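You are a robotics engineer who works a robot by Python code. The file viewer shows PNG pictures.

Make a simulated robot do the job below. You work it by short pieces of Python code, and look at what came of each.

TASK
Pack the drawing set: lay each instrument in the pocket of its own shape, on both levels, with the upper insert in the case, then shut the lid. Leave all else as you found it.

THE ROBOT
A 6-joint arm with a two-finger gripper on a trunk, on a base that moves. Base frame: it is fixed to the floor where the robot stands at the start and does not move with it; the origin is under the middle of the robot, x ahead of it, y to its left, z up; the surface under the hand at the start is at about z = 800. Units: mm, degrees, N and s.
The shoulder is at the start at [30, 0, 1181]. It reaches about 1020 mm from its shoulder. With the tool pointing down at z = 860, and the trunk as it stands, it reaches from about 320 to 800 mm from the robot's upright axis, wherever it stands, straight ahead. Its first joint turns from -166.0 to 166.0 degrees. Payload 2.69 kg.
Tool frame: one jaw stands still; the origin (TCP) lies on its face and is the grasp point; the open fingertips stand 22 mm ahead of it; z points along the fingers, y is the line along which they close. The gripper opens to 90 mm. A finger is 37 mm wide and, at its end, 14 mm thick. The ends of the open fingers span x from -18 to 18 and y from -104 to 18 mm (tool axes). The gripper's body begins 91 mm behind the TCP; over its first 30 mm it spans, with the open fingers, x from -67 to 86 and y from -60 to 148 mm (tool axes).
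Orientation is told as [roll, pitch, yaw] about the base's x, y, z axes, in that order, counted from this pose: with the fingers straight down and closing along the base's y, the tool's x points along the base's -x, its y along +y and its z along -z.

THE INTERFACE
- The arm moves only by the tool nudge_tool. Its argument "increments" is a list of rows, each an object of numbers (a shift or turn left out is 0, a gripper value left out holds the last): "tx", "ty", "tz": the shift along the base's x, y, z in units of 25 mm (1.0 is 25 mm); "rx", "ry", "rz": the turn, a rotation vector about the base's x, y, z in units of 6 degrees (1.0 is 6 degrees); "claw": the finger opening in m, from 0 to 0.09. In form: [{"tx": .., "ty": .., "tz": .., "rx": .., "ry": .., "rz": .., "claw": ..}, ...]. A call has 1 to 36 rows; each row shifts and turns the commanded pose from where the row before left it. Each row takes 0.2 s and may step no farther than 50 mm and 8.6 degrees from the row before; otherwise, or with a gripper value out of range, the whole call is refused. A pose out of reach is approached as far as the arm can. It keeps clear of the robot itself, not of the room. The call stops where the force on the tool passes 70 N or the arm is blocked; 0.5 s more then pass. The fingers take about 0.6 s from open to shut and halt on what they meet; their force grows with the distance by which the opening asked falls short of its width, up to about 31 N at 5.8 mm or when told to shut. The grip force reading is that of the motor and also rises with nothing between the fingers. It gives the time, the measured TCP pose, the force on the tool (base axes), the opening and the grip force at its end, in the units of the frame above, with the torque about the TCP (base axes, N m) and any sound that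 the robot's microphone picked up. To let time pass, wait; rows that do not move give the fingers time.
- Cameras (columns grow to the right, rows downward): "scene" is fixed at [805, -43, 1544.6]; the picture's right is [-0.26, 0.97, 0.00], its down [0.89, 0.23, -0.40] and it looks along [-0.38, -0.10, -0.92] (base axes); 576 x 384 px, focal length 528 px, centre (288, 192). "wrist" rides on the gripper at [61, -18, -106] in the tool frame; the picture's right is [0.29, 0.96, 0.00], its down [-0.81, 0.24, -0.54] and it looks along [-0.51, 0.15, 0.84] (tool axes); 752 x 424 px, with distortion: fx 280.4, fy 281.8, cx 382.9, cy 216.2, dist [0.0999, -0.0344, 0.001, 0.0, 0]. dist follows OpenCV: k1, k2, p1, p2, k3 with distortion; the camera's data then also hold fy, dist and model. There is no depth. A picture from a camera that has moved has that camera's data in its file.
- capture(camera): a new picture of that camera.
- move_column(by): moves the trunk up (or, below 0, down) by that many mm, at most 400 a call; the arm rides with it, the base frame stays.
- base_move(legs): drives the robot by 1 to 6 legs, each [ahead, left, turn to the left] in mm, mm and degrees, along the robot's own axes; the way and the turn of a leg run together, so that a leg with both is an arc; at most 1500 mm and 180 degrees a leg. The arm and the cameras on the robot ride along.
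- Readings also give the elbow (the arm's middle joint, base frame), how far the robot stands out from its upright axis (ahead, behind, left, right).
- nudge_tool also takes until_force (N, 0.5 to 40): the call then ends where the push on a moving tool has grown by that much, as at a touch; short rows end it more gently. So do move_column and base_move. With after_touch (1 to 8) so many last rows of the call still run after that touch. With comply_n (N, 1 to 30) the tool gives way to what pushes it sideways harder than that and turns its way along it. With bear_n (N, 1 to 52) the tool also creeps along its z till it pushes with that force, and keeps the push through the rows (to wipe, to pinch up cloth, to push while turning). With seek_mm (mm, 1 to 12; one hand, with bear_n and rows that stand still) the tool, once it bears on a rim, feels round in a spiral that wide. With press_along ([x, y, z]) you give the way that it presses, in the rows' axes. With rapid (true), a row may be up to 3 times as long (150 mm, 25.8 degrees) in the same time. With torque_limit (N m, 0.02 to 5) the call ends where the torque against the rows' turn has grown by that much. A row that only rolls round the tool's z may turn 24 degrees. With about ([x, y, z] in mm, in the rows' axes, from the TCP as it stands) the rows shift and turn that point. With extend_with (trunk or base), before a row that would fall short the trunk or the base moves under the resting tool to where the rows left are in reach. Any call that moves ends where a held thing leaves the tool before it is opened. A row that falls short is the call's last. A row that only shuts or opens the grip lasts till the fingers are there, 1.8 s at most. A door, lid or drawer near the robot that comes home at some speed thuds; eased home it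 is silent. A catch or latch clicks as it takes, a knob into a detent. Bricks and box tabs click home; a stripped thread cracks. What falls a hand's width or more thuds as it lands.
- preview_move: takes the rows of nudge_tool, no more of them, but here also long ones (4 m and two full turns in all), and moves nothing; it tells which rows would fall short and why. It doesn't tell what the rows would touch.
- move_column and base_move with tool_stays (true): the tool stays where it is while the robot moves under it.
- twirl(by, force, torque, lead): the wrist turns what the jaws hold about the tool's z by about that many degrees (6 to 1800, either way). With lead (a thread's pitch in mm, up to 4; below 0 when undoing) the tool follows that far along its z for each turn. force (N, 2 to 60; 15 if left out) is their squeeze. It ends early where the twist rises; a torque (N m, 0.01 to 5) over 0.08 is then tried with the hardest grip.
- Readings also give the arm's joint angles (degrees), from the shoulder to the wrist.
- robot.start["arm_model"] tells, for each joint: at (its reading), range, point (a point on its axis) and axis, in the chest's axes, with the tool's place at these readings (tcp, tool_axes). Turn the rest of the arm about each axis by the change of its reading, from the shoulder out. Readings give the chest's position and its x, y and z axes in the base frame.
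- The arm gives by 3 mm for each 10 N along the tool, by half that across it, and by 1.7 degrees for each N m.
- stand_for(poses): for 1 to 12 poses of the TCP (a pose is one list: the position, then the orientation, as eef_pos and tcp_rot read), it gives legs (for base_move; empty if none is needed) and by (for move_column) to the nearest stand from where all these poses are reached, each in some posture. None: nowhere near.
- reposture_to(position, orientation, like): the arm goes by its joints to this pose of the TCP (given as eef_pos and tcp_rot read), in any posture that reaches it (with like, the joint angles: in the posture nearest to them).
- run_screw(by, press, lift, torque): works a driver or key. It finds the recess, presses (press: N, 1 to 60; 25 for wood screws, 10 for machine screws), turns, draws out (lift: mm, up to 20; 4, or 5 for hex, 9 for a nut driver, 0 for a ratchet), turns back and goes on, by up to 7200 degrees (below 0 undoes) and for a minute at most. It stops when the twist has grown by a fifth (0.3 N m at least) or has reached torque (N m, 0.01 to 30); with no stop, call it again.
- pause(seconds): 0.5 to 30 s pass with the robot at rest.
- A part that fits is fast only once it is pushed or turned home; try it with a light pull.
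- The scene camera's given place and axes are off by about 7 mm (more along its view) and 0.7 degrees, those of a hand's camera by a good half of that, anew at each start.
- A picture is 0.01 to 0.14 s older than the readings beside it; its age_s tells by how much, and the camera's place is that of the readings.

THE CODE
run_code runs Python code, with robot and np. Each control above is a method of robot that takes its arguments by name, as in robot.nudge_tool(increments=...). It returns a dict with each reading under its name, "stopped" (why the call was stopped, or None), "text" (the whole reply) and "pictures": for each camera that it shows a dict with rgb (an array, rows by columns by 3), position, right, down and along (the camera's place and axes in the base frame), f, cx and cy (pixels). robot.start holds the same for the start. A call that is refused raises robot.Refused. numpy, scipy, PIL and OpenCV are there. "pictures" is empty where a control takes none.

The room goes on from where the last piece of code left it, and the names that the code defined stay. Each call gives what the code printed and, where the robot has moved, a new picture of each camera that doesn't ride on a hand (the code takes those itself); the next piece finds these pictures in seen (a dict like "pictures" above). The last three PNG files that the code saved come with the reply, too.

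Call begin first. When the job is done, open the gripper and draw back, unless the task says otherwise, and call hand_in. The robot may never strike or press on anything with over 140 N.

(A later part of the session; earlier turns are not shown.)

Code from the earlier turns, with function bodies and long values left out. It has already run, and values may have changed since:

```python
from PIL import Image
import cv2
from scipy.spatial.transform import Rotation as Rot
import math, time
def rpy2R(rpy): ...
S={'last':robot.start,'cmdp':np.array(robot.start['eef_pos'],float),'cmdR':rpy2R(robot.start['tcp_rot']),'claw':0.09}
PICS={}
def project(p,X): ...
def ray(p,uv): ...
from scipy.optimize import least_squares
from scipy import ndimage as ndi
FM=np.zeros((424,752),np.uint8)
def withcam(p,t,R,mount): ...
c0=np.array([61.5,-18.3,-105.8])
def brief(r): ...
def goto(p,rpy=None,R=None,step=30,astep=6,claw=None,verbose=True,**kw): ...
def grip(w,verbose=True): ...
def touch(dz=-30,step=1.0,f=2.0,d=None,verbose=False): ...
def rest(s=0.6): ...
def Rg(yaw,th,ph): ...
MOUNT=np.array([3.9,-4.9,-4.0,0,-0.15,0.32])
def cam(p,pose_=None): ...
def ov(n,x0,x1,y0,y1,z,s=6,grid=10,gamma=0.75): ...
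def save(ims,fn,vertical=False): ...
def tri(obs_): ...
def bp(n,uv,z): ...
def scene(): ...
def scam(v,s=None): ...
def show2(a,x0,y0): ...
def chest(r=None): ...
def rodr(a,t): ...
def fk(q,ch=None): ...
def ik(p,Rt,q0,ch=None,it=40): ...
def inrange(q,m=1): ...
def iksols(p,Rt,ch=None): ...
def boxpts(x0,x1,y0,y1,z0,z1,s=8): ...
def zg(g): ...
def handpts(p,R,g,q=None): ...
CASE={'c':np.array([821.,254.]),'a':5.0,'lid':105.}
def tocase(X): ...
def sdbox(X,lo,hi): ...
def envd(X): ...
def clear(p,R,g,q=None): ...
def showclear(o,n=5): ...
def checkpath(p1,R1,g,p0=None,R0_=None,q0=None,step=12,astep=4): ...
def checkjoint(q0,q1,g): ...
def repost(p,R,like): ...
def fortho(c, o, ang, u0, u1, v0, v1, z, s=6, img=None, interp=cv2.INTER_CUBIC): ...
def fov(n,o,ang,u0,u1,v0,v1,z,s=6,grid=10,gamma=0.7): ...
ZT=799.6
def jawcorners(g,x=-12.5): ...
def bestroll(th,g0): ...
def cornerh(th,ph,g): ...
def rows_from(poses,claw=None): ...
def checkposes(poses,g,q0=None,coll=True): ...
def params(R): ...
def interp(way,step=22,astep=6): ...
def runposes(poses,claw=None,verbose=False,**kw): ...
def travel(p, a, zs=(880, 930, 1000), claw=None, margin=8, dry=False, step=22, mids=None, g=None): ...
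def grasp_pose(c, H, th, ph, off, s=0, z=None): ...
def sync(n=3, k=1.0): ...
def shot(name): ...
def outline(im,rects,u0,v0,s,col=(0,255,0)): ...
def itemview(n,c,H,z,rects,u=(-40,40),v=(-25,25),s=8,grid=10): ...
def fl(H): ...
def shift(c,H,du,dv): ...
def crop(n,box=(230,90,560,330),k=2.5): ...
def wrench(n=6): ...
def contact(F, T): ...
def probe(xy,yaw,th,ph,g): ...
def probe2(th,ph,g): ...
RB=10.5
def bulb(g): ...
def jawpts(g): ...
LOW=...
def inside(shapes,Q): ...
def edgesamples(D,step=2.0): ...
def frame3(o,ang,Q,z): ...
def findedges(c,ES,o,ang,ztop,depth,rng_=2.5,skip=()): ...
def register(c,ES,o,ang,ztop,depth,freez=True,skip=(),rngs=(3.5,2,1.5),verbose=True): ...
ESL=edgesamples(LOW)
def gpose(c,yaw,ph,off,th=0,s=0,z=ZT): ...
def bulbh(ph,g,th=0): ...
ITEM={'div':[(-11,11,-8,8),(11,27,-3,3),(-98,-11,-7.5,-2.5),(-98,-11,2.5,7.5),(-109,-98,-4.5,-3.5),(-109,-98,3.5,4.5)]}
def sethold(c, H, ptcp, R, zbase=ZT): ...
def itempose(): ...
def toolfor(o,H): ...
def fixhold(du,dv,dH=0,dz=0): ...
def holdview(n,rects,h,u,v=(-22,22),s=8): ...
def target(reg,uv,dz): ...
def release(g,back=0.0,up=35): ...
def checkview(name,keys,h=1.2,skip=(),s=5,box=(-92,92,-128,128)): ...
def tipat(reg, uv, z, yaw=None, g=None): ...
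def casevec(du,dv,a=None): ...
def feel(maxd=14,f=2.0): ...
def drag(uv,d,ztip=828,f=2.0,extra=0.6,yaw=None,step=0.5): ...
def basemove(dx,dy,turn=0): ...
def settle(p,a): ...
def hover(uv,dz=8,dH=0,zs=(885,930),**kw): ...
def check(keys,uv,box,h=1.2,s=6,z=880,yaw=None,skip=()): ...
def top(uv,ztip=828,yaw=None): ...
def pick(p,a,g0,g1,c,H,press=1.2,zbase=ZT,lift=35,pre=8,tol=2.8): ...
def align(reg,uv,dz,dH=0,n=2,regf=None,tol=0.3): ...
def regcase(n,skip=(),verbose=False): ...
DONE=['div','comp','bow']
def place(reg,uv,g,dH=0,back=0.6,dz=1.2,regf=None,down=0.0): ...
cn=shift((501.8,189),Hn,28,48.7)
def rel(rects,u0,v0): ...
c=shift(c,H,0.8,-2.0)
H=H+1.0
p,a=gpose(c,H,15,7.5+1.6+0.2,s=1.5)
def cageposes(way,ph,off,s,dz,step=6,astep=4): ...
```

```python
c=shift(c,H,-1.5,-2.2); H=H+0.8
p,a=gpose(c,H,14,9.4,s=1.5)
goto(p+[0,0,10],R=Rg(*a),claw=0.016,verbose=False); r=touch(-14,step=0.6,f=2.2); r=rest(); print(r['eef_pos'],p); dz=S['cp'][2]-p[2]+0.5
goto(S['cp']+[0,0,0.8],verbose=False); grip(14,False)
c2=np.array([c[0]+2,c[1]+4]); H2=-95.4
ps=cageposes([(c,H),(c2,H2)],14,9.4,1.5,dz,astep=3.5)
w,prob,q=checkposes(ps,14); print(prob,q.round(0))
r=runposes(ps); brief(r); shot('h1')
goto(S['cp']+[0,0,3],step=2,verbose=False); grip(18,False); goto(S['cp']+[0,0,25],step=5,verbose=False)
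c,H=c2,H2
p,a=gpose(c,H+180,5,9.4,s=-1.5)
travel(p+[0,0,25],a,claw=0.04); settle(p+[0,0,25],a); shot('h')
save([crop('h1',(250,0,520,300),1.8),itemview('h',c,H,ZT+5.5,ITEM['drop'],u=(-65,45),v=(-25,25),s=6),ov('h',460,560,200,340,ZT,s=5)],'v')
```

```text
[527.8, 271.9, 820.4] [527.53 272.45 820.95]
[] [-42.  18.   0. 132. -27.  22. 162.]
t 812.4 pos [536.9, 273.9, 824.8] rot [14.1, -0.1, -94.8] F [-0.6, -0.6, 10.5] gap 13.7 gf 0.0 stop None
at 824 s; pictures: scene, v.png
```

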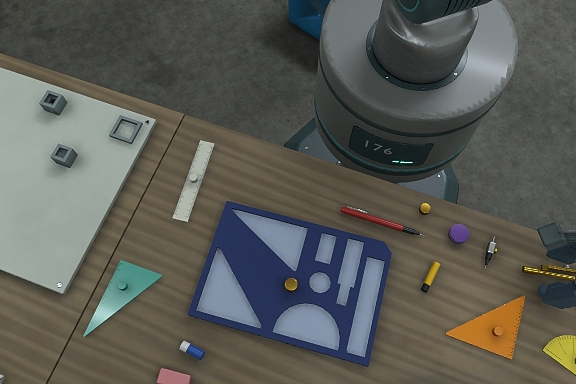

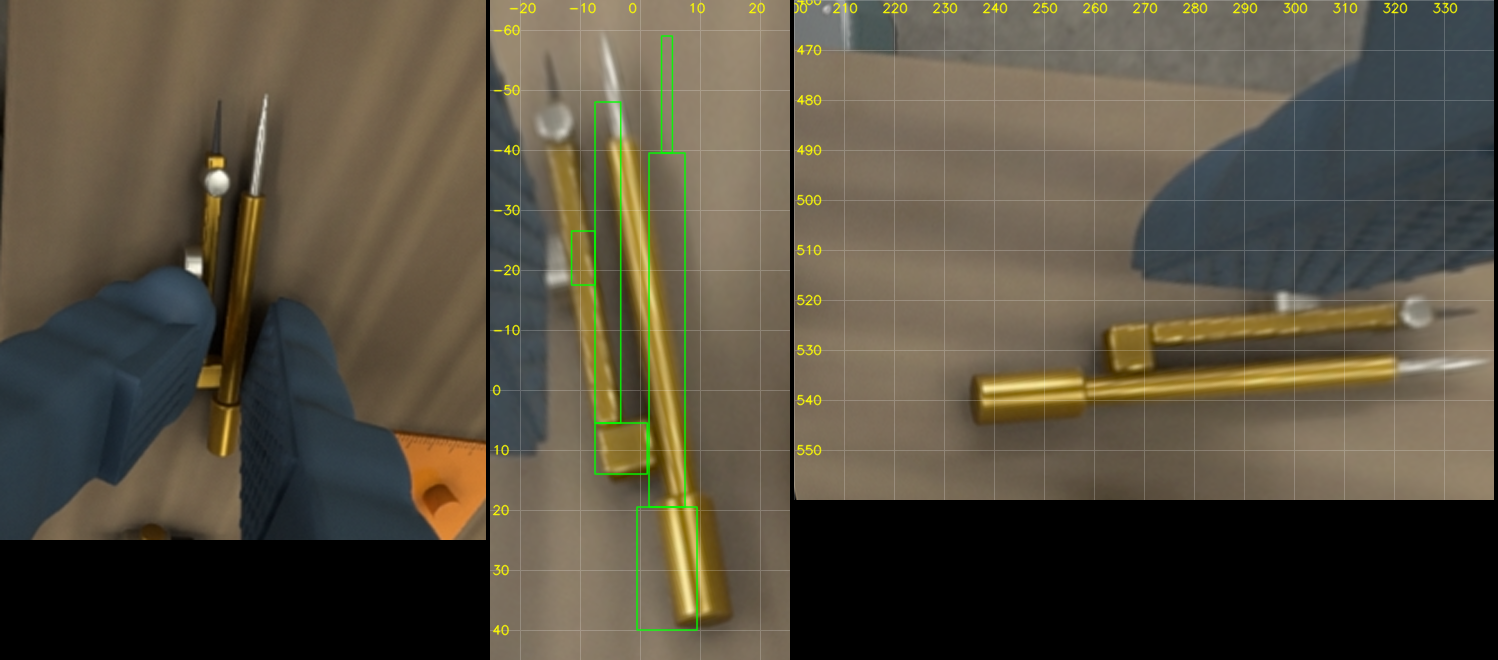

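```python
c=shift(c,H,1.3,0.0); H=H+9.8; print(c,H)
HE=-95.3
def edgex(y): return 450.6+0.093*y
# fixed face pushes the rod side; start clear of the tilted item
p,a=gpose(c,HE,0,7.5+6,s=0)
travel(p+[0,0,14],a,claw=0.0); settle(p+[0,0,14],a)
r=touch(-18,step=0.6,f=2.2); r=rest(); print(r['eef_pos'],p); goto(S['cp']+[0,0,1.5],verbose=False); z=S['cp'][2]
f,l=fl(HE)
dist=(c[0]-edgex(c[1]))*math.cos(math.radians(5.3))-7.5   # arm side to the edge
cend=c-l[:2]*(dist-10)
pe,_=gpose(cend,HE,0,7.5); pe[2]=z
r=goto(pe,step=3); shot('h1')
goto(S['cp']+l*3,verbose=False); goto(S['cp']+[0,0,25],step=6,verbose=False); grip(50,False); sync(k=0.7); shot('h')
c,H=cend,HE
save([crop('h1',(250,0,520,300),1.8),itemview('h',c,H,ZT+5.5,ITEM['drop'],u=(-65,45),v=(-35,25),s=6),itemview('h',c,H,ZT,[],u=(-65,45),v=(-35,5),s=6)],'v')
```

```text
[533.3  273.24] -85.60000000000001
[547.4, 271.8, 821.8] [546.75 272.   821.6 ]
t 841.9 pos [503.1, 277.0, 823.1] rot [0.3, -0.2, -95.4] F [1.1, 0.9, 1.1] gap 0.0 gf 24.1 stop None
   err [ 1.7  0.8 -0.2] [-0.23 -0.28 -0.1 ]
at 845 s; pictures: scene, v.png
```

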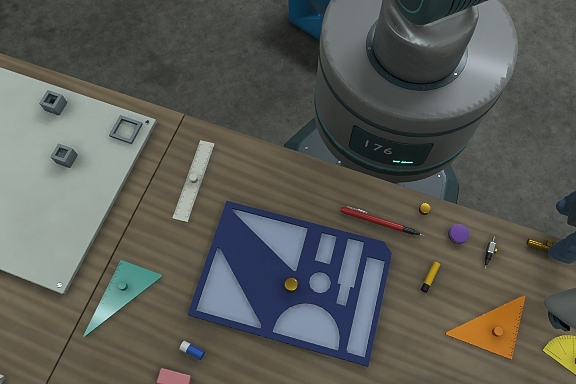

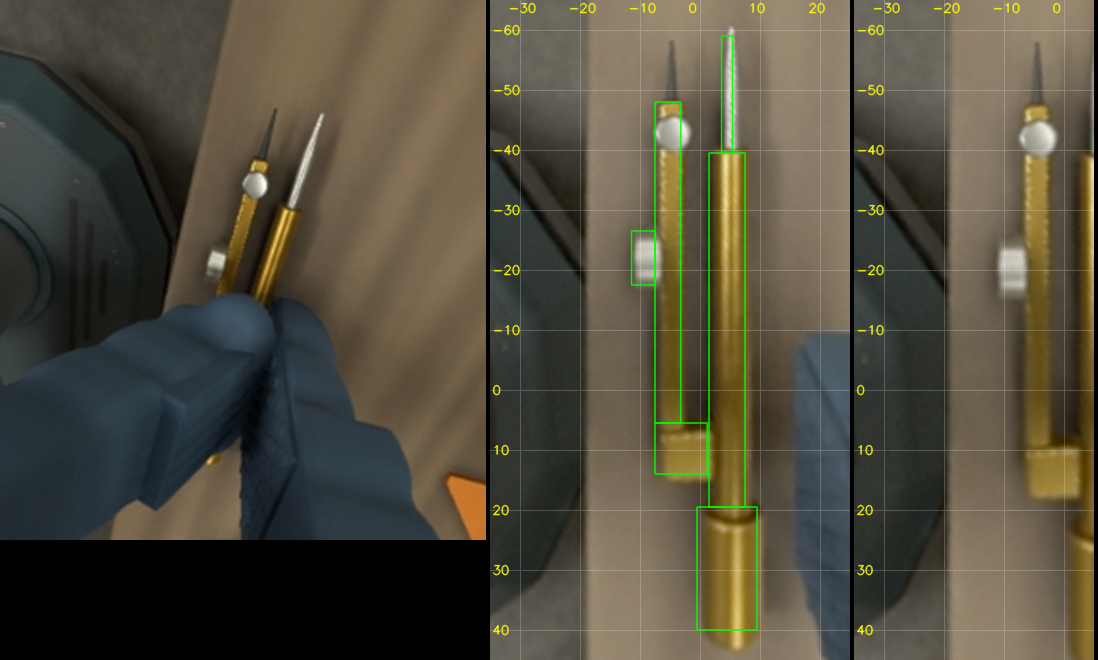

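```python
c=shift(c,H,0,0.5); E0=shift(c,H,0,-19.8)   # a point on the edge
p,a=gpose(c,HE,0,7.5+2.5); goto(p+[0,0,12],R=Rg(*a),claw=0.0,verbose=False); grip(0,False)
goto([p[0],p[1],z],step=3,verbose=False)
c=shift(c,H,0,-11); pe,_=gpose(c,HE,0,7.5); pe[2]=z
goto(pe,step=1.5,verbose=False); goto(S['cp']+l*3,verbose=False); goto(S['cp']+[0,0,25],step=6,verbose=False)
p,a=gpose(c,H+180,0,7.5+1.3+0.8,s=-1.5)
travel(p+[0,0,22],a,claw=0.04); settle(p+[0,0,22],a); shot('h')
save([itemview('h',c,H,ZT+5.5,ITEM['drop'],u=(-65,45),v=(-25,25),s=6),itemview('h',c,H,ZT,[],u=(-65,45),v=(-25,5),s=6)],'v')
```

```text
at 860 s; pictures: scene, v.png
```

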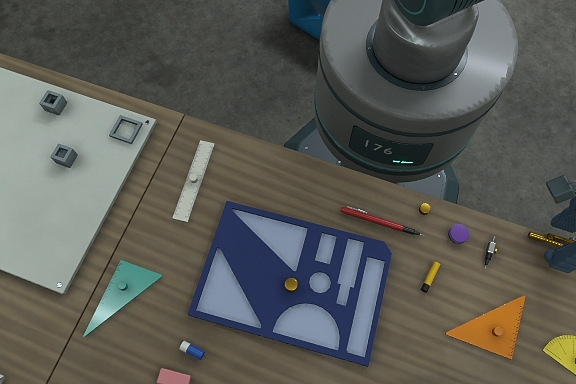

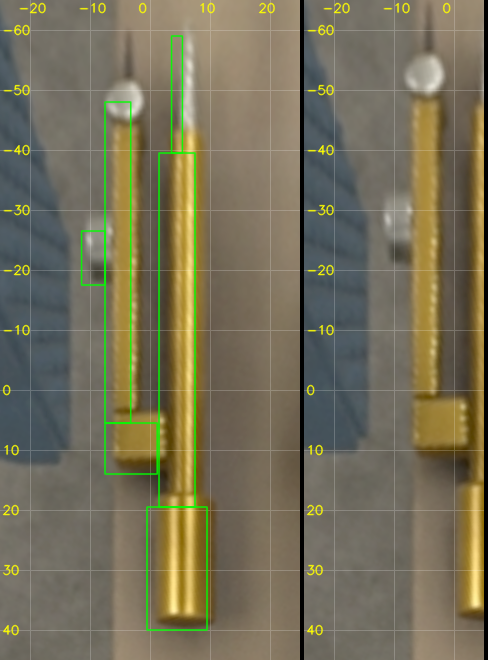

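```python
c=shift(c,H,-0.7,1.6)
p,a=gpose(c,H+180,0,9.1,s=-2.2); p[2]=ZT+bulb(18)[1]+RB; print(p)
try:
    pick(p,a,18,9,c,H,press=0.8,pre=10)
except RuntimeError as e: print(e)
save([holdview(n,ITEM['drop'],5.5,(-65,45),(-20,20),s=6) for n in ('h1','h2','h3')],'v')
```

```text
[475.86 277.06 815.53]
touch z 815.2 avg 815.32 planned 815.53 gap 13.1 gf 23.5 F [-0.49, 0.87, 3.39]
lifted: gap 12.8 gf 17.0 None
at 872 s; pictures: scene, v.png
```

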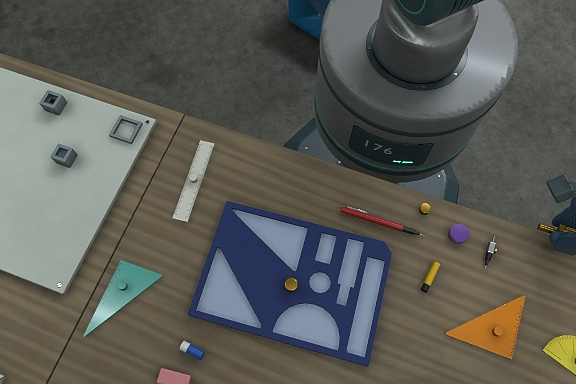

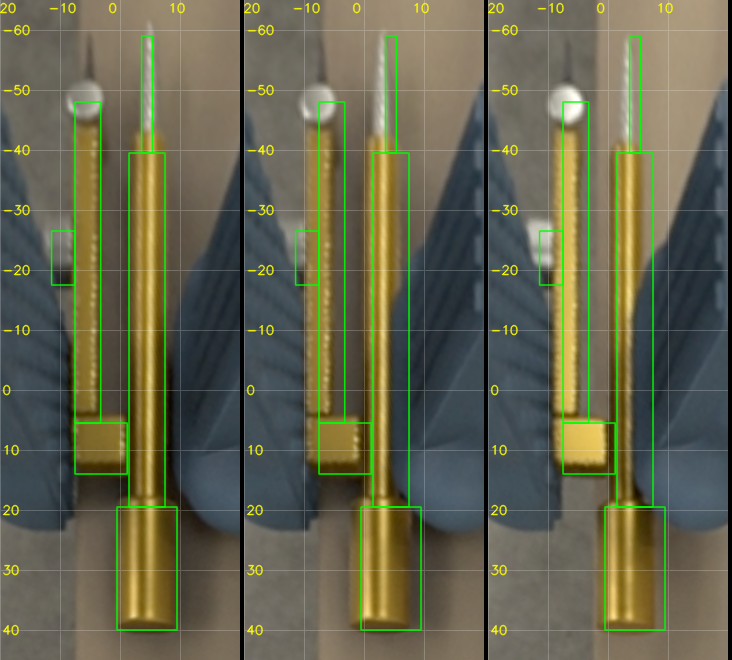

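```python
r=goto(S['cp']+[70,0,-10],step=10,verbose=False); print(r['finger_gap'],r['grasp_force']); r=rest(2); print(r['finger_gap'],r['grasp_force'])
fixhold(0,-1.6)
for dz in (9,16):
    o,Ht=target([*CASE['c'],CASE['a'],812],(28,-103.2),dz); pt,Rt=toolfor(o,Ht); print([q.round(0) for q in iksols(pt,Rt)],showclear(clear(pt,Rt,17),3))
travel(pt+[0,0,22],params(Rt),dry=True,zs=(880,))
```

```text
12.8 17.1
12.8 16.7
[array([ -10.,   49.,    0.,   71.,    0.,   61., -175.]), array([ -10.,   49.,    0.,   71., -180.,  -61.,    5.])] [(('fix', 'cright'), -0.7), (('fix', 'cfloor'), 2.7), (('jaw', 'cfloor'), 9.0)]
[array([ -10.,   48.,    0.,   70.,    0.,   62., -175.]), array([ -10.,   48.,    0.,   70., -180.,  -62.,    5.])] [(('fix', 'cright'), -0.3), (('fix', 'cfloor'), 9.7), (('body', 'lid'), 11.7)]
NO PATH [(None, 880, 100, 'limit@18 [ -10.   46.    0.   68.    0.   66. -175.]'), (None, 880, -260, 'limit@43 [-11.  44.   0.  72.   0.  64. 174.]'), ((620, 60), 880, 100, 'limit@28 [  -5.   15.    0.  122.    0.   43. -174.]'), ((620, 60), 880, -260, 'limit@55 [ -5.  15.   0. 122.   0.  43. 174.]'), ((600, 250), 880, 100, 'limit@30 [ -15.   36.    0.   87.    0.   57. -170.]'), ((600, 250), 880, -260, 'limit@43 [-29.  19.   0. 116.   0.  45. 175.]'), ((640, -120), 880, 100, 'limit@32 [  18.   20.    0.  115.    0.   45. -174.]'), ((640, -120), 880, -260, 'limit@70 [  5.  27.   0. 103.   0.  50. 170.]')]
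Traceback (most recent call last):
  File "code78", line 6, in <module>
    travel(pt+[0,0,22],params(Rt),dry=True,zs=(880,))
    ~~~~~~^^^^^^^^^^^^^^^^^^^^^^^^^^^^^^^^^^^^^^^^^^^
  File "code33", line 71, in travel
    print('NO PATH',msgs[:8]); raise RuntimeError('no path')
                               ^^^^^^^^^^^^^^^^^^^^^^^^^^^^^
RuntimeError: no path
at 876 s; pictures: scene
```

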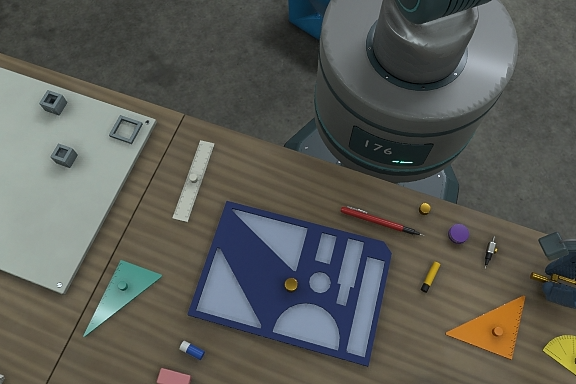

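```python
goto(S['cp']+[30,0,45],step=10,verbose=False)
basemove(-10,-90)
print(S['last']['finger_gap'],S['last']['grasp_force'])
reg=hover((28,-103.2),dz=36); print(reg)
save([holdview('p',ITEM['drop'],5.5,(-65,45),(-20,20),s=6),PICS['p']['rgb']],'v')
```

```text
base [150.9, -71.7, -0.3] None
12.8 16.9
[(('fix', 'cright'), 7.8), (('body', 'lid'), 16.9), (('fix', 'cfloor'), 29.7), (('jaw', 'cfloor'), 36.1)]
gap 12.8
[819.83 255.03   5.13 812.71  -0.1    0.  ]
at 884 s; pictures: scene, v.png
```

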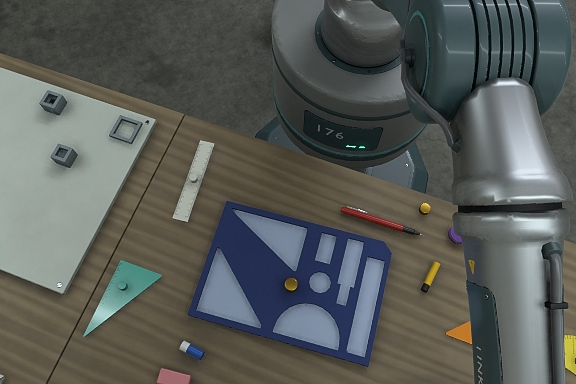

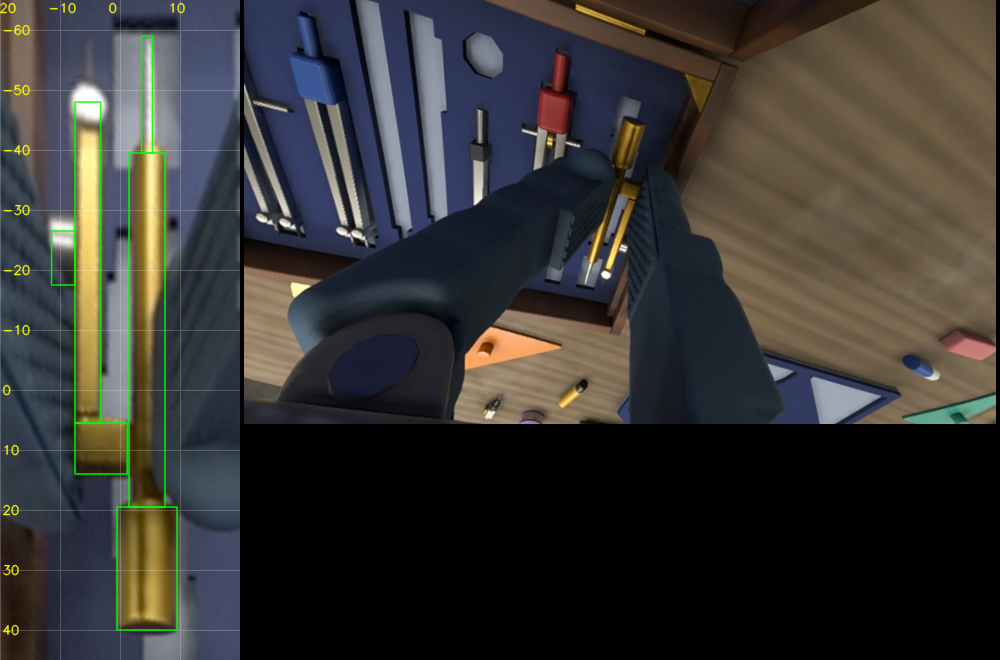

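```python
reg=align(reg,(28,-102.7),33,n=2)
r=touch(-30,step=0.7,f=2.0); r=rest(); shot('p1'); reg=regcase('p1'); o,Hh=itempose()
print('underside',o[2]-reg[3],'F',r['mean force'],'T',r['torque'],'off',(o-target(reg,(28,-103.2),0)[0]).round(2),Hh-reg[2],reg)
Image.fromarray(crop('p1',(230,40,560,330),2.2)).save('v.png')
```

```text
residual [ 0.96  0.89 -1.06] -0.3
  residual [-0.21 -0.56  0.52] 0.23
underside 13.189209838310148 F [0.01, 1.32, -0.56] T [0.05, -0.03, 0.06] off [ 0.13  0.92 13.19] -0.2527842327690548 [820.75 255.54   5.08 812.19  -0.09   0.  ]
at 894 s; pictures: scene, v.png
```

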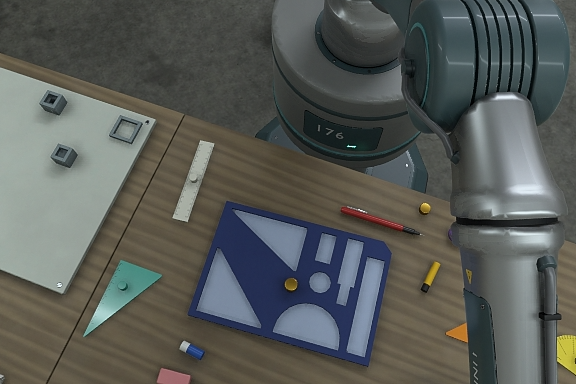

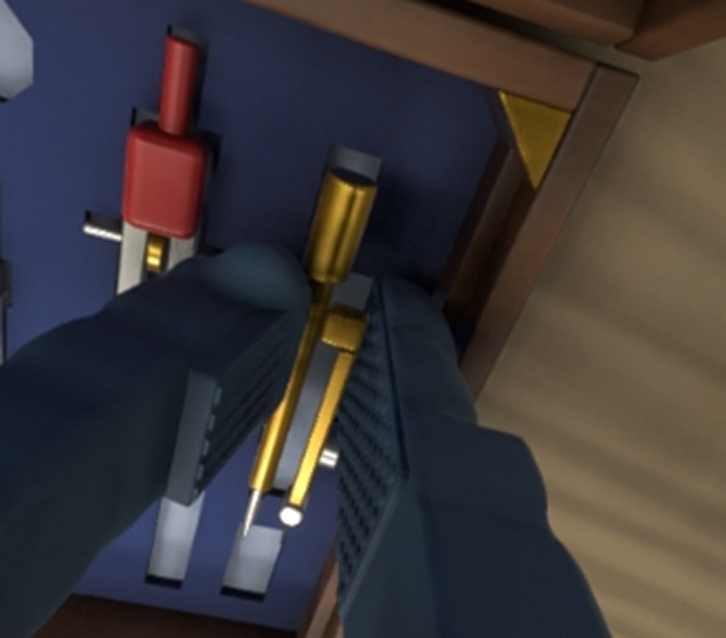

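```python
release(19,back=0.0,up=40)
travel([790,170,890],[90,0,0],claw=0.05)
im=check(['drop'],(15,-100),(-40,80,-128,-80),s=6); save([im,PICS['q']['rgb']],'v')
```

```text
NO PATH [(None, 880, -85, 'reach@12'), (None, 880, 275, 'limit@16 [ -21.   43.    0.   73.   -1.   59. -170.]'), (None, 930, -85, 'reach@13'), (None, 930, 275, 'limit@18 [ -21.   41.    0.   69.   -1.   64. -170.]'), (None, 1000, -85, 'reach@14'), (None, 1000, 275, 'limit@21 [ -21.   39.    0.   62.   -1.   74. -170.]'), ((620, 60), 880, -85, 'reach@38'), ((620, 60), 880, 275, 'limit@26 [ -17.   15.    0.  121.   -1.   38. -175.]')]
Traceback (most recent call last):
  File "code81", line 4, in <module>
    im=check(['drop'],(15,-100),(-40,80,-128,-80),s=6); save([im,PICS['q']['rgb']],'v')
  File "code54", line 11, in check
    travel([X[0]-off[0],X[1]-off[1],z],[yaw,14,0],claw=0.06); sync(k=0.7)
    ~~~~~~^^^^^^^^^^^^^^^^^^^^^^^^^^^^^^^^^^^^^^^^^^^^^^^^^^
  File "code33", line 71, in travel
    print('NO PATH',msgs[:8]); raise RuntimeError('no path')
                               ^^^^^^^^^^^^^^^^^^^^^^^^^^^^^
RuntimeError: no path
at 902 s; pictures: scene
```

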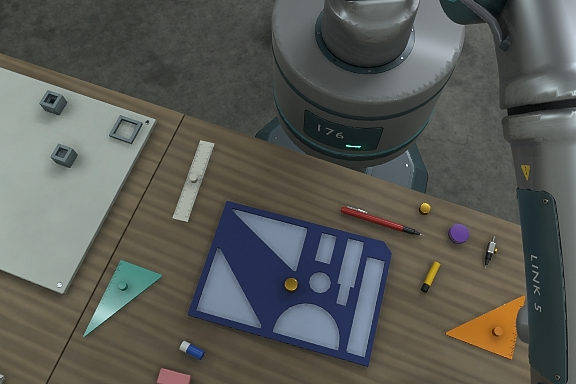

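```python
def check(keys,uv,box,h=1.2,s=6,z=880,opts=((5,14),(95,14),(140,12),(5,5)),skip=()):
    for yaw,pt in opts:
        R=rpy2R([0,pt,yaw]); X=frame3(CASE['c'],CASE['a'],np.array(uv,float),0); off=R@(c0+MOUNT[:3]); p=np.array([X[0]-off[0],X[1]-off[1],z])
        sols=[q for q in iksols(p,R) if inrange(q,3) and q[3]>15]
        if not sols or min(clear(p,R,60).values())<12: continue
        try: travel(p,[yaw,pt,0],claw=0.06)
        except RuntimeError: continue
        sync(k=0.7); im,reg=checkview('q',keys,h=h,box=box,s=s,skip=skip); return im
    raise RuntimeError('no view')
im=check(['drop'],(15,-105),(-40,80,-128,-80),s=6,opts=((95,14),(140,12))); save([im,PICS['q']['rgb']],'v')
```

```text
at 904 s; pictures: scene, v.png
```

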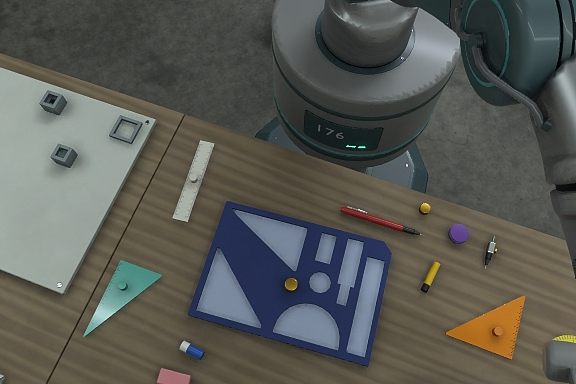

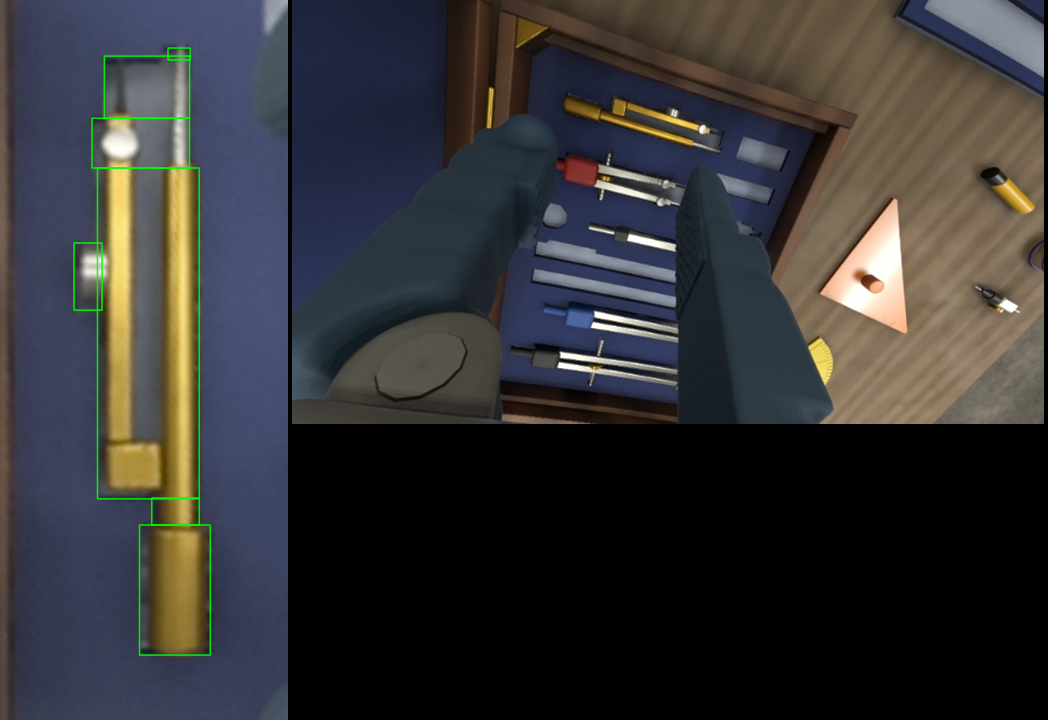

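```python
DONE.append('drop')
def visible(p,R,X):
    cm=withcam(PICS['h'],np.array(p,float),R,MOUNT); uv=project(cm,X)
    if np.isnan(uv).any() or (uv<8).any() or (uv[:,0]>744).any() or (uv[:,1]>416).any(): return False
    if FMd[uv[:,1].astype(int),uv[:,0].astype(int)].any(): return False
    ts=np.linspace(0.05,0.95,30)[:,None,None]; Q=(X[None]+(cm['position']-X)[None]*ts).reshape(-1,3); D=envd(Q)
    return min(D['lid'].min(),D['cfar'].min(),D['cright'].min())>3
FMd=ndi.binary_dilation(FM>0,iterations=6)
Xp=np.array([[950,y,805.] for y in (135,170,220,290)])
found=[]
for yaw in range(20,131,10):
  for th in (-40,-25,-10):
    for tilt in (-30,-20,-10):
      R=Rot.from_euler('y',tilt,degrees=True).as_matrix()@rpy2R([0,th,yaw])
      for x in (940,960,980,1000):
        for y in (-20,20):
          p=np.array([x,y,875.])
          if visible(p,R,Xp):
            m_=min(clear(p,R,90).values())
            if m_>15 and np.linalg.norm(p-238*R[:,2]-[150,-72,981])<790: found.append((round(m_),yaw,th,tilt,x,y))
print(len(found),sorted(found)[::-1][:10])
```

```text
25 [(49, 130, -25, -30, 960, 20), (49, 130, -25, -30, 960, -20), (48, 130, -10, -20, 960, 20), (46, 120, -25, -30, 960, -20), (45, 130, -10, -10, 940, 20), (45, 120, -40, -30, 940, 20), (45, 120, -40, -30, 940, -20), (45, 110, -40, -20, 940, 20), (45, 110, -40, -20, 940, -20), (44, 130, -25, -20, 940, 20)]
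at 904 s; pictures: none, as the robot has not moved
```

```python
R=Rot.from_euler('y',-30,degrees=True).as_matrix()@rpy2R([0,-25,120]); a=params(R); print(a)
travel([960,-10,875],a,claw=0.09,zs=(900,950),margin=20); sync(k=0.7); shot('b2')
save([ov('b2',900,1000,100,330,ZT+5,s=5),PICS['b2']['rgb']],'v',True)
```

```text
[123.69  -8.9  -25.66]
at 913 s; pictures: scene, v.png
```

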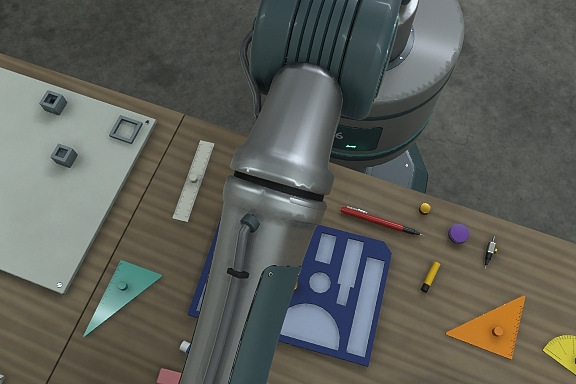

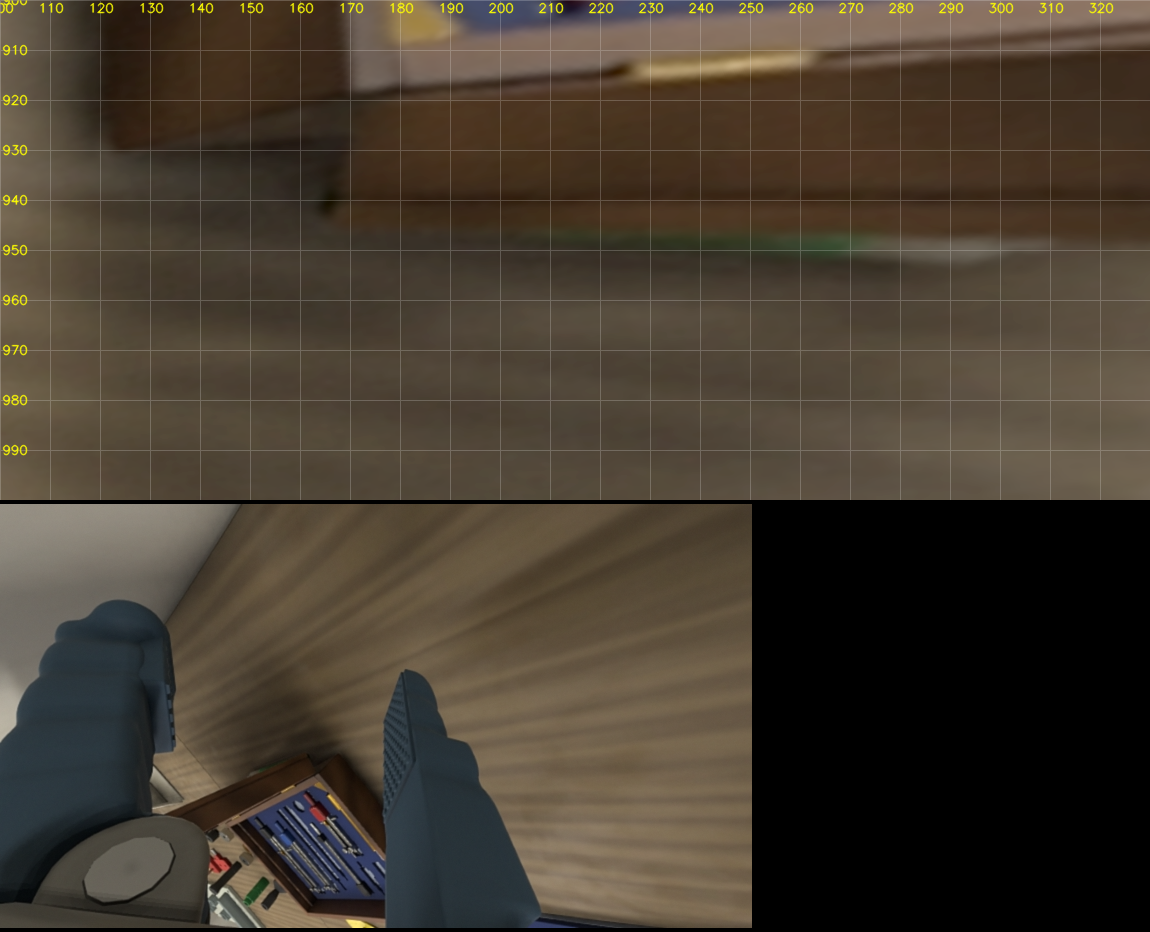

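```python
travel([700,-40,900],[60,0,0],zs=(900,),margin=20)
basemove(-90,60)
ITEM['cap']=[(0,0,8)]
c=np.array([484.5,82.7]); H=0.0
p,a=gpose(c,-40,15,8+2.7+0.3,s=-5); H=-40
print([q.round(0) for q in iksols(p,Rg(*a))])
travel(p+[0,0,25],a,claw=0.04); settle(p+[0,0,25],a); shot('h')
save([itemview(n,c,H,ZT+h,ITEM['cap'],u=(-18,18),v=(-18,18),s=8) for n,h in [('h',10),('h',12),('m2',10),('m3',10),('m4',10)]],'v')
```

```text
base [65.4, -12.6, -0.2] None
[array([ -8.,  15.,   0., 137.,  32.,  19.,  19.]), array([  -8.,   15.,    0.,  137., -148.,  -19., -161.])]
at 922 s; pictures: scene, v.png
```

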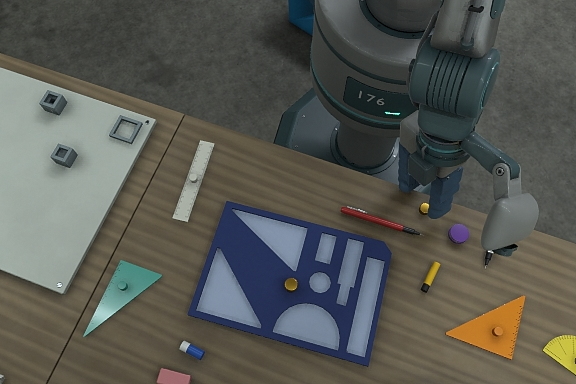

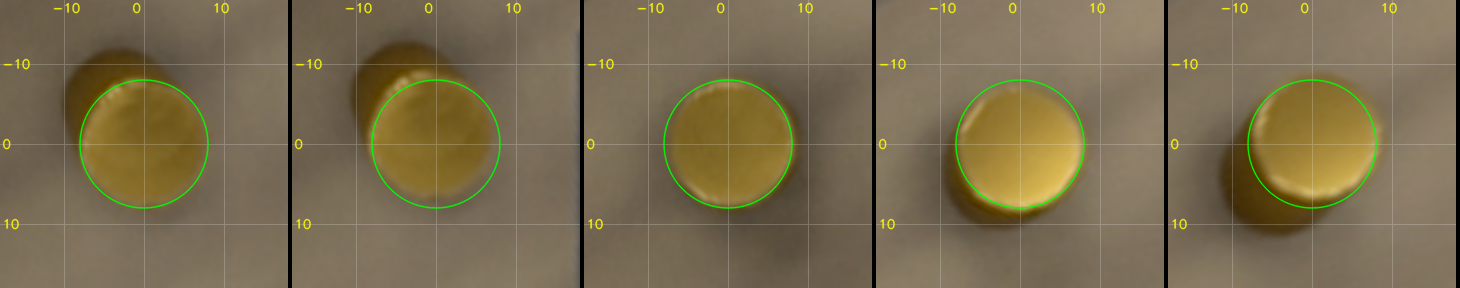

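```python
c=shift(c,H,-0.5,-0.2)
p,a=gpose(c,H,15,8+2.7+0.2,s=-6)
try:
    pick(p,a,17,9.5,c,H,press=2.5)
except RuntimeError as e: print(e)
save([holdview(n,ITEM['cap'],10,(-18,18),(-18,18),s=8) for n in ('h1','h2','h3')],'v')
```

```text
touch z 821.3 avg 820.81 planned 820.85 gap 13.8 gf 23.0 F [0.4, 0.61, 6.13]
lifted: gap 13.8 gf 23.3 None
at 933 s; pictures: scene, v.png
```

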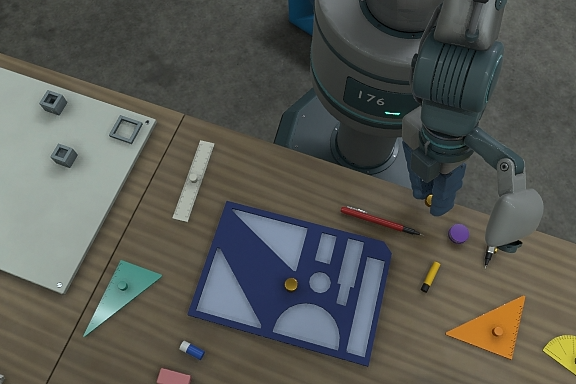

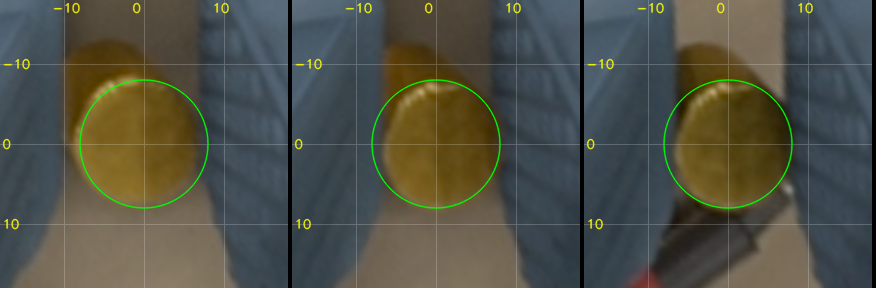

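```python
fixhold(0.3,0.8)
goto(S['cp']+[40,0,25],step=10,verbose=False)
basemove(95,60)
reg=hover((65.6,-24.8),dz=12); print(reg)
v1=holdview('p',ITEM['cap'],10,(-18,18),(-18,18),s=8)
place(reg,(65.6,-24.8),17.5,dz=2.5)
im=check(['cap','bow'],(40,-25),(30,88,-80,0),s=6); save([v1,im],'v')
```

```text
base [157.1, 44.3, -0.0] None
[(('body', 'lid'), 4.8), (('jaw', 'cfloor'), 10.2), (('fix', 'cfloor'), 12.0), (('fix', 'cfar'), 12.7)]
gap 13.8
[813.01 252.37   5.1  812.56  -0.08   0.  ]
few edges 0
Traceback (most recent call last):
  File "code87", line 7, in <module>
    place(reg,(65.6,-24.8),17.5,dz=2.5)
    ~~~~~^^^^^^^^^^^^^^^^^^^^^^^^^^^^^^
  File "code62", line 16, in place
    reg=align(reg,uv,dz,dH,3,regf)
  File "code62", line 9, in align
    goto(pt,R=Rt,step=5,verbose=False); rest(0.5); shot('p1'); reg=regf('p1')
                                                                   ~~~~^^^^^^
  File "code62", line 13, in regcase
    return out[0]
           ~~~^^^
TypeError: 'NoneType' object is not subscriptable
at 942 s; pictures: scene
```

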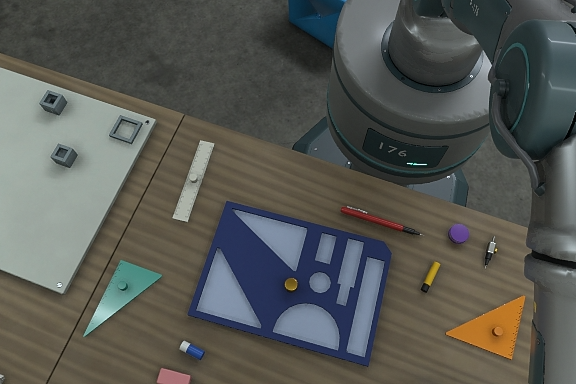

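```python
print(S['last']['mean force'],S['last']['finger_gap'])
goto(S['cp']+[0,0,9],step=3,verbose=False)
WALLS=[(np.array([u,v]),np.array(n,float)) for u,v,n in [(89.7,v,(1,0)) for v in np.arange(-105,120,2.5)]+[(-89.3,v,(-1,0)) for v in np.arange(-120,120,2.5)]+[(u,123.5,(0,1)) for u in np.arange(-85,85,2.5)]+[(u,-126,(0,-1)) for u in np.arange(-85,70,2.5)]]
def findwalls(c,o,ang,ztop,rng_):
    Q=np.array([w[0] for w in WALLS]); N=np.array([w[1] for w in WALLS]); a=math.radians(ang)
    cp=c['position'][:2]-o; cl=np.array([cp[0]*math.cos(a)+cp[1]*math.sin(a),-cp[0]*math.sin(a)+cp[1]*math.cos(a)])
    ts=np.arange(-rng_-2.5,rng_+2.51,0.1); X=frame3(o,ang,Q[:,None]+ts[None,:,None]*N[:,None],ztop)
    uv=np.nan_to_num(project(c,X),nan=-100).astype(np.float32); pr=cv2.remap(c['rgb'].astype(np.float32),uv[...,0],uv[...,1],cv2.INTER_CUBIC)
    g=ndi.gaussian_filter1d(pr[...,2]-pr[...,0],3,axis=1); d=-np.gradient(g,axis=1); d[:,np.abs(ts)>rng_]=0; i=d.argmax(1); res=[]
    for k in range(len(Q)):
        if (Q[k]-cl)@N[k]<20 or abs(ts[i[k]])>rng_-0.15 or uv[k].min()<3 or uv[k,:,0].max()>748 or uv[k,:,1].max()>420: continue
        ins=pr[k,i[k]-22:i[k]-16].mean(0); out=pr[k,i[k]+16:i[k]+22].mean(0)
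        if ins[2]>1.55*ins[0] and ins[2]>1.4*ins[1] and out[0]>1.15*out[2]: res.append((Q[k],N[k],0.,project(c,frame3(o,ang,Q[k]+ts[i[k]]*N[k],ztop)),0.))
    return res
def register(c,ES,o,ang,ztop,depth,skip=(),rngs=(3.5,2,1.5),verbose=True,walls=False,prior=0.3):
    v=np.array([o[0],o[1],ang,ztop,0,0],float); v0=v.copy()
    for rg in rngs:
        res=[(ES[k][3],ES[k][4],z-v[3],uv,1.) for k,t,z,uv in findedges(c,ES,v[:2],v[2],v[3],depth,rg,skip)]; n1=len(res)
        if walls: res+=findwalls(c,v[:2],v[2],v[3],rg)
        if len(res)<10: print('few edges',len(res)); return v0,[],[]
        Q,N,dz,UV,W=[np.array([r[i] for r in res]) for i in range(5)]; D=ray(c,UV); O=c['position']
        def f(w):
            X=O+D*((w[3]+dz-O[2])/D[:,2])[:,None]; a=math.radians(w[2]); d=X[:,:2]-w[:2]
            L=np.stack([d[:,0]*math.cos(a)+d[:,1]*math.sin(a),-d[:,0]*math.sin(a)+d[:,1]*math.cos(a)],1)
            return np.concatenate([(((L-Q)*N).sum(1)-w[4]*W)*(0.5+0.5*W),(w[:2]-v0[:2])*prior*0.5,[(w[2]-ang)*prior,(w[3]-ztop)*0.5,(w[4]+0.08)*10,w[5]]])
        s=least_squares(f,v,loss='cauchy',f_scale=0.4); v=s.x; r=s.fun[:-6]
    if verbose: print('reg',v[:4].round(2),'n',n1,'nu',int((np.abs(N[:n1,0])>.7).sum()),'wall u/v',int((np.abs(N[n1:,0])>.7).sum()),int((np.abs(N[n1:,1])>.7).sum()),'mad',np.median(np.abs(r)).round(2))
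    return v,(Q,N,W),r
for n in ['k1','k2','k3','k6']:
    v,(Q,N,W),r=register(cam(PICS[n]),ESL,CASE['c'],CASE['a'],812,3.8,walls=True)
    print([(nn,round(float(np.median(2*r[(W==0)&(N@nn>.9)])),2)) for nn in [(1,0),(-1,0),(0,1),(0,-1)] if ((W==0)&(N@nn>.9)).sum()>5])
def regcase(n,skip=(),verbose=False):
    return register(cam(PICS[n]),ESL,CASE['c'],CASE['a'],812,3.8,skip=tuple(skip)+tuple(DONE),verbose=verbose,walls=True)[0]
reg=hover((65.6,-24.8),dz=12); regcase('p',verbose=True)
save([outline(fov('p',reg[:2],reg[2],0,100,-70,50,reg[3],5),LOW['cap']+LOW['pencil']+LOW['pen'],0,-70,5),holdview('p',ITEM['cap'],10,(-18,18),(-18,18),s=8)],'v')
```

```text
[0.0, -0.3, -0.18] 13.8
reg [820.94 253.94   4.93 811.8 ] n 786 nu 63 wall u/v 101 61 mad 0.06
[((1, 0), 0.09), ((-1, 0), -0.39), ((0, 1), -0.5), ((0, -1), 0.1)]
reg [820.59 254.41   4.98 812.14] n 710 nu 69 wall u/v 67 125 mad 0.06
[((1, 0), -0.0), ((-1, 0), -0.5), ((0, 1), -0.3), ((0, -1), -0.0)]
reg [821.41 254.07   4.97 812.12] n 776 nu 76 wall u/v 57 122 mad 0.06
[((1, 0), -0.1), ((-1, 0), -0.59), ((0, 1), -0.2), ((0, -1), -0.1)]
reg [820.67 254.25   4.99 812.02] n 752 nu 69 wall u/v 94 45 mad 0.07
[((1, 0), -0.11), ((-1, 0), -0.2), ((0, 1), -0.3)]
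[(('body', 'lid'), 4.8), (('jaw', 'cfloor'), 10.2), (('fix', 'cfloor'), 12.0), (('fix', 'cfar'), 12.7)]
gap 13.8
reg [821.24 254.17   5.23 811.51] n 173 nu 0 wall u/v 31 69 mad 0.04
at 946 s; pictures: scene, v.png
```

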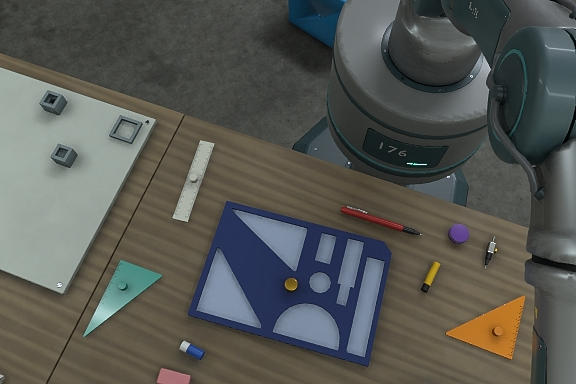

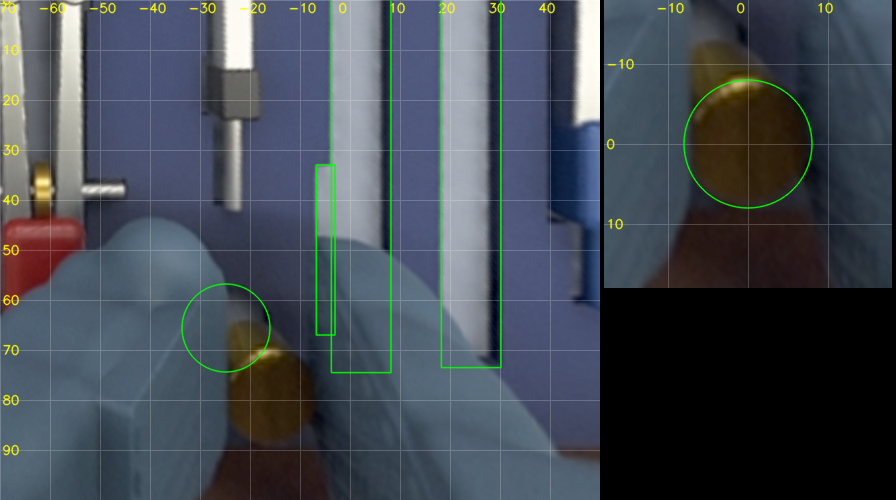

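```python
WALLS=[(q+n*{(1,0):0,(-1,0):-0.45,(0,1):-0.3,(0,-1):0}[tuple(n.astype(int))],n) for q,n in WALLS]
place(reg,(65.8,-24.6),17.5,dz=2.2)
im=check(['cap','bow'],(40,-25),(30,88,-80,0),s=6); save([im],'v')
```

```text
residual [ 0.18 -0.58  0.92] -0.15
  residual [-0.44  0.13  0.3 ] -0.16
  residual [ 0.49 -0.03 -1.1 ] 0.38
F [-0.23, -0.1, 0.01] reg [821.45 253.62   5.29 811.63]
at 960 s; pictures: scene, v.png
```

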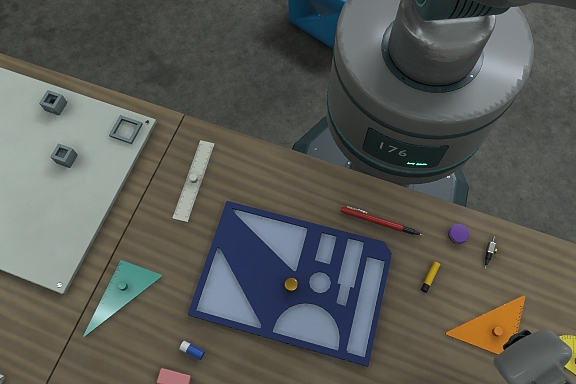

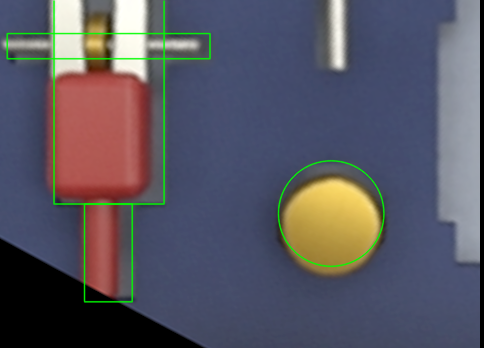

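```python
p,a=tipat([*CASE['c'],CASE['a']],(56,-24.8),818); print(showclear(clear(p,Rg(*a),4),4))
drag((56,-24.8),(-1.2,0))
im=check(['cap'],(60,-25),(45,88,-50,0),s=6,opts=((95,14),(140,12))); save([im],'v')
```

```text
[(('body', 'lid'), 0.3), (('fix', 'cfloor'), 6.0), (('fix', 'cfar'), 16.0), (('jaw', 'cfloor'), 16.5)]
top before (818.9, [-0.29, -0.14, 1.16]) F after drag [-0.02, 0.28, 1.52] top after (817.6, [-0.12, -0.62, 2.02])
at 992 s; pictures: scene, v.png
```

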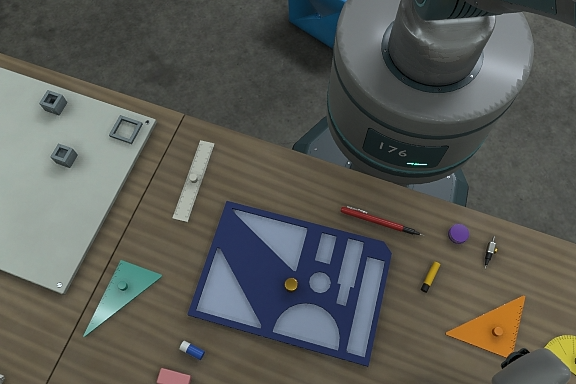

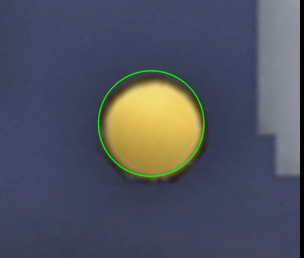

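```python
DONE.append('cap')
ITEM['nib']=rel([(-56,-38,-53.7,-43.7),(-51.7,-43.7,-56.9,-53.7),(-65,-56,-52.7,-44.7),(-74,-65,-50.7,-46.7),(-80.6,-74,-49.3,-48.1),(-38,-28,-50.3,-47.1)],-47,-48.7)
H=172.3; c=shift(cn,H,-47,-48.7)
p,a=gpose(c,H-180,17,8.2+2.8+0.2,s=-5)
print([q.round(0) for q in iksols(p,Rg(*a))])
travel(p+[0,0,25],a,claw=0.04); settle(p+[0,0,25],a); shot('h')
save([itemview('h',c,H,ZT+h,ITEM['nib'],u=(-40,26),v=(-18,18),s=8) for h in (5,10)],'v')
```

```text
[array([-13.,  13.,   0., 142.,  41.,  25., -17.]), array([ -13.,   13.,    0.,  142., -139.,  -25.,  163.])]
at 999 s; pictures: scene, v.png
```

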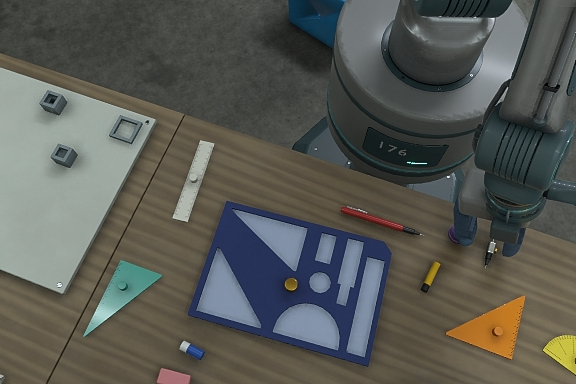

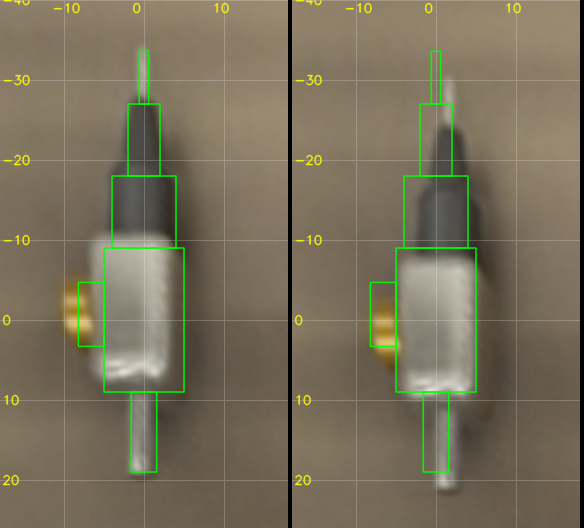

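```python
c=shift(c,H,0,-0.2)
p,a=gpose(c,H-180,18,8.2+2.9+0.1,s=-5)
try:
    pick(p,a,14,7.5,c,H,press=3)
except RuntimeError as e: print(e)
save([holdview(n,ITEM['nib'],5,(-40,26),(-18,18),s=8) for n in ('h1','h2','h3')],'v')
```

```text
touch z 821.4 avg 821.11 planned 820.52 gap 10.7 gf 19.3 F [-3.72, 0.21, 10.63]
lifted: gap 10.7 gf 19.5 None
at 1010 s; pictures: scene, v.png
```

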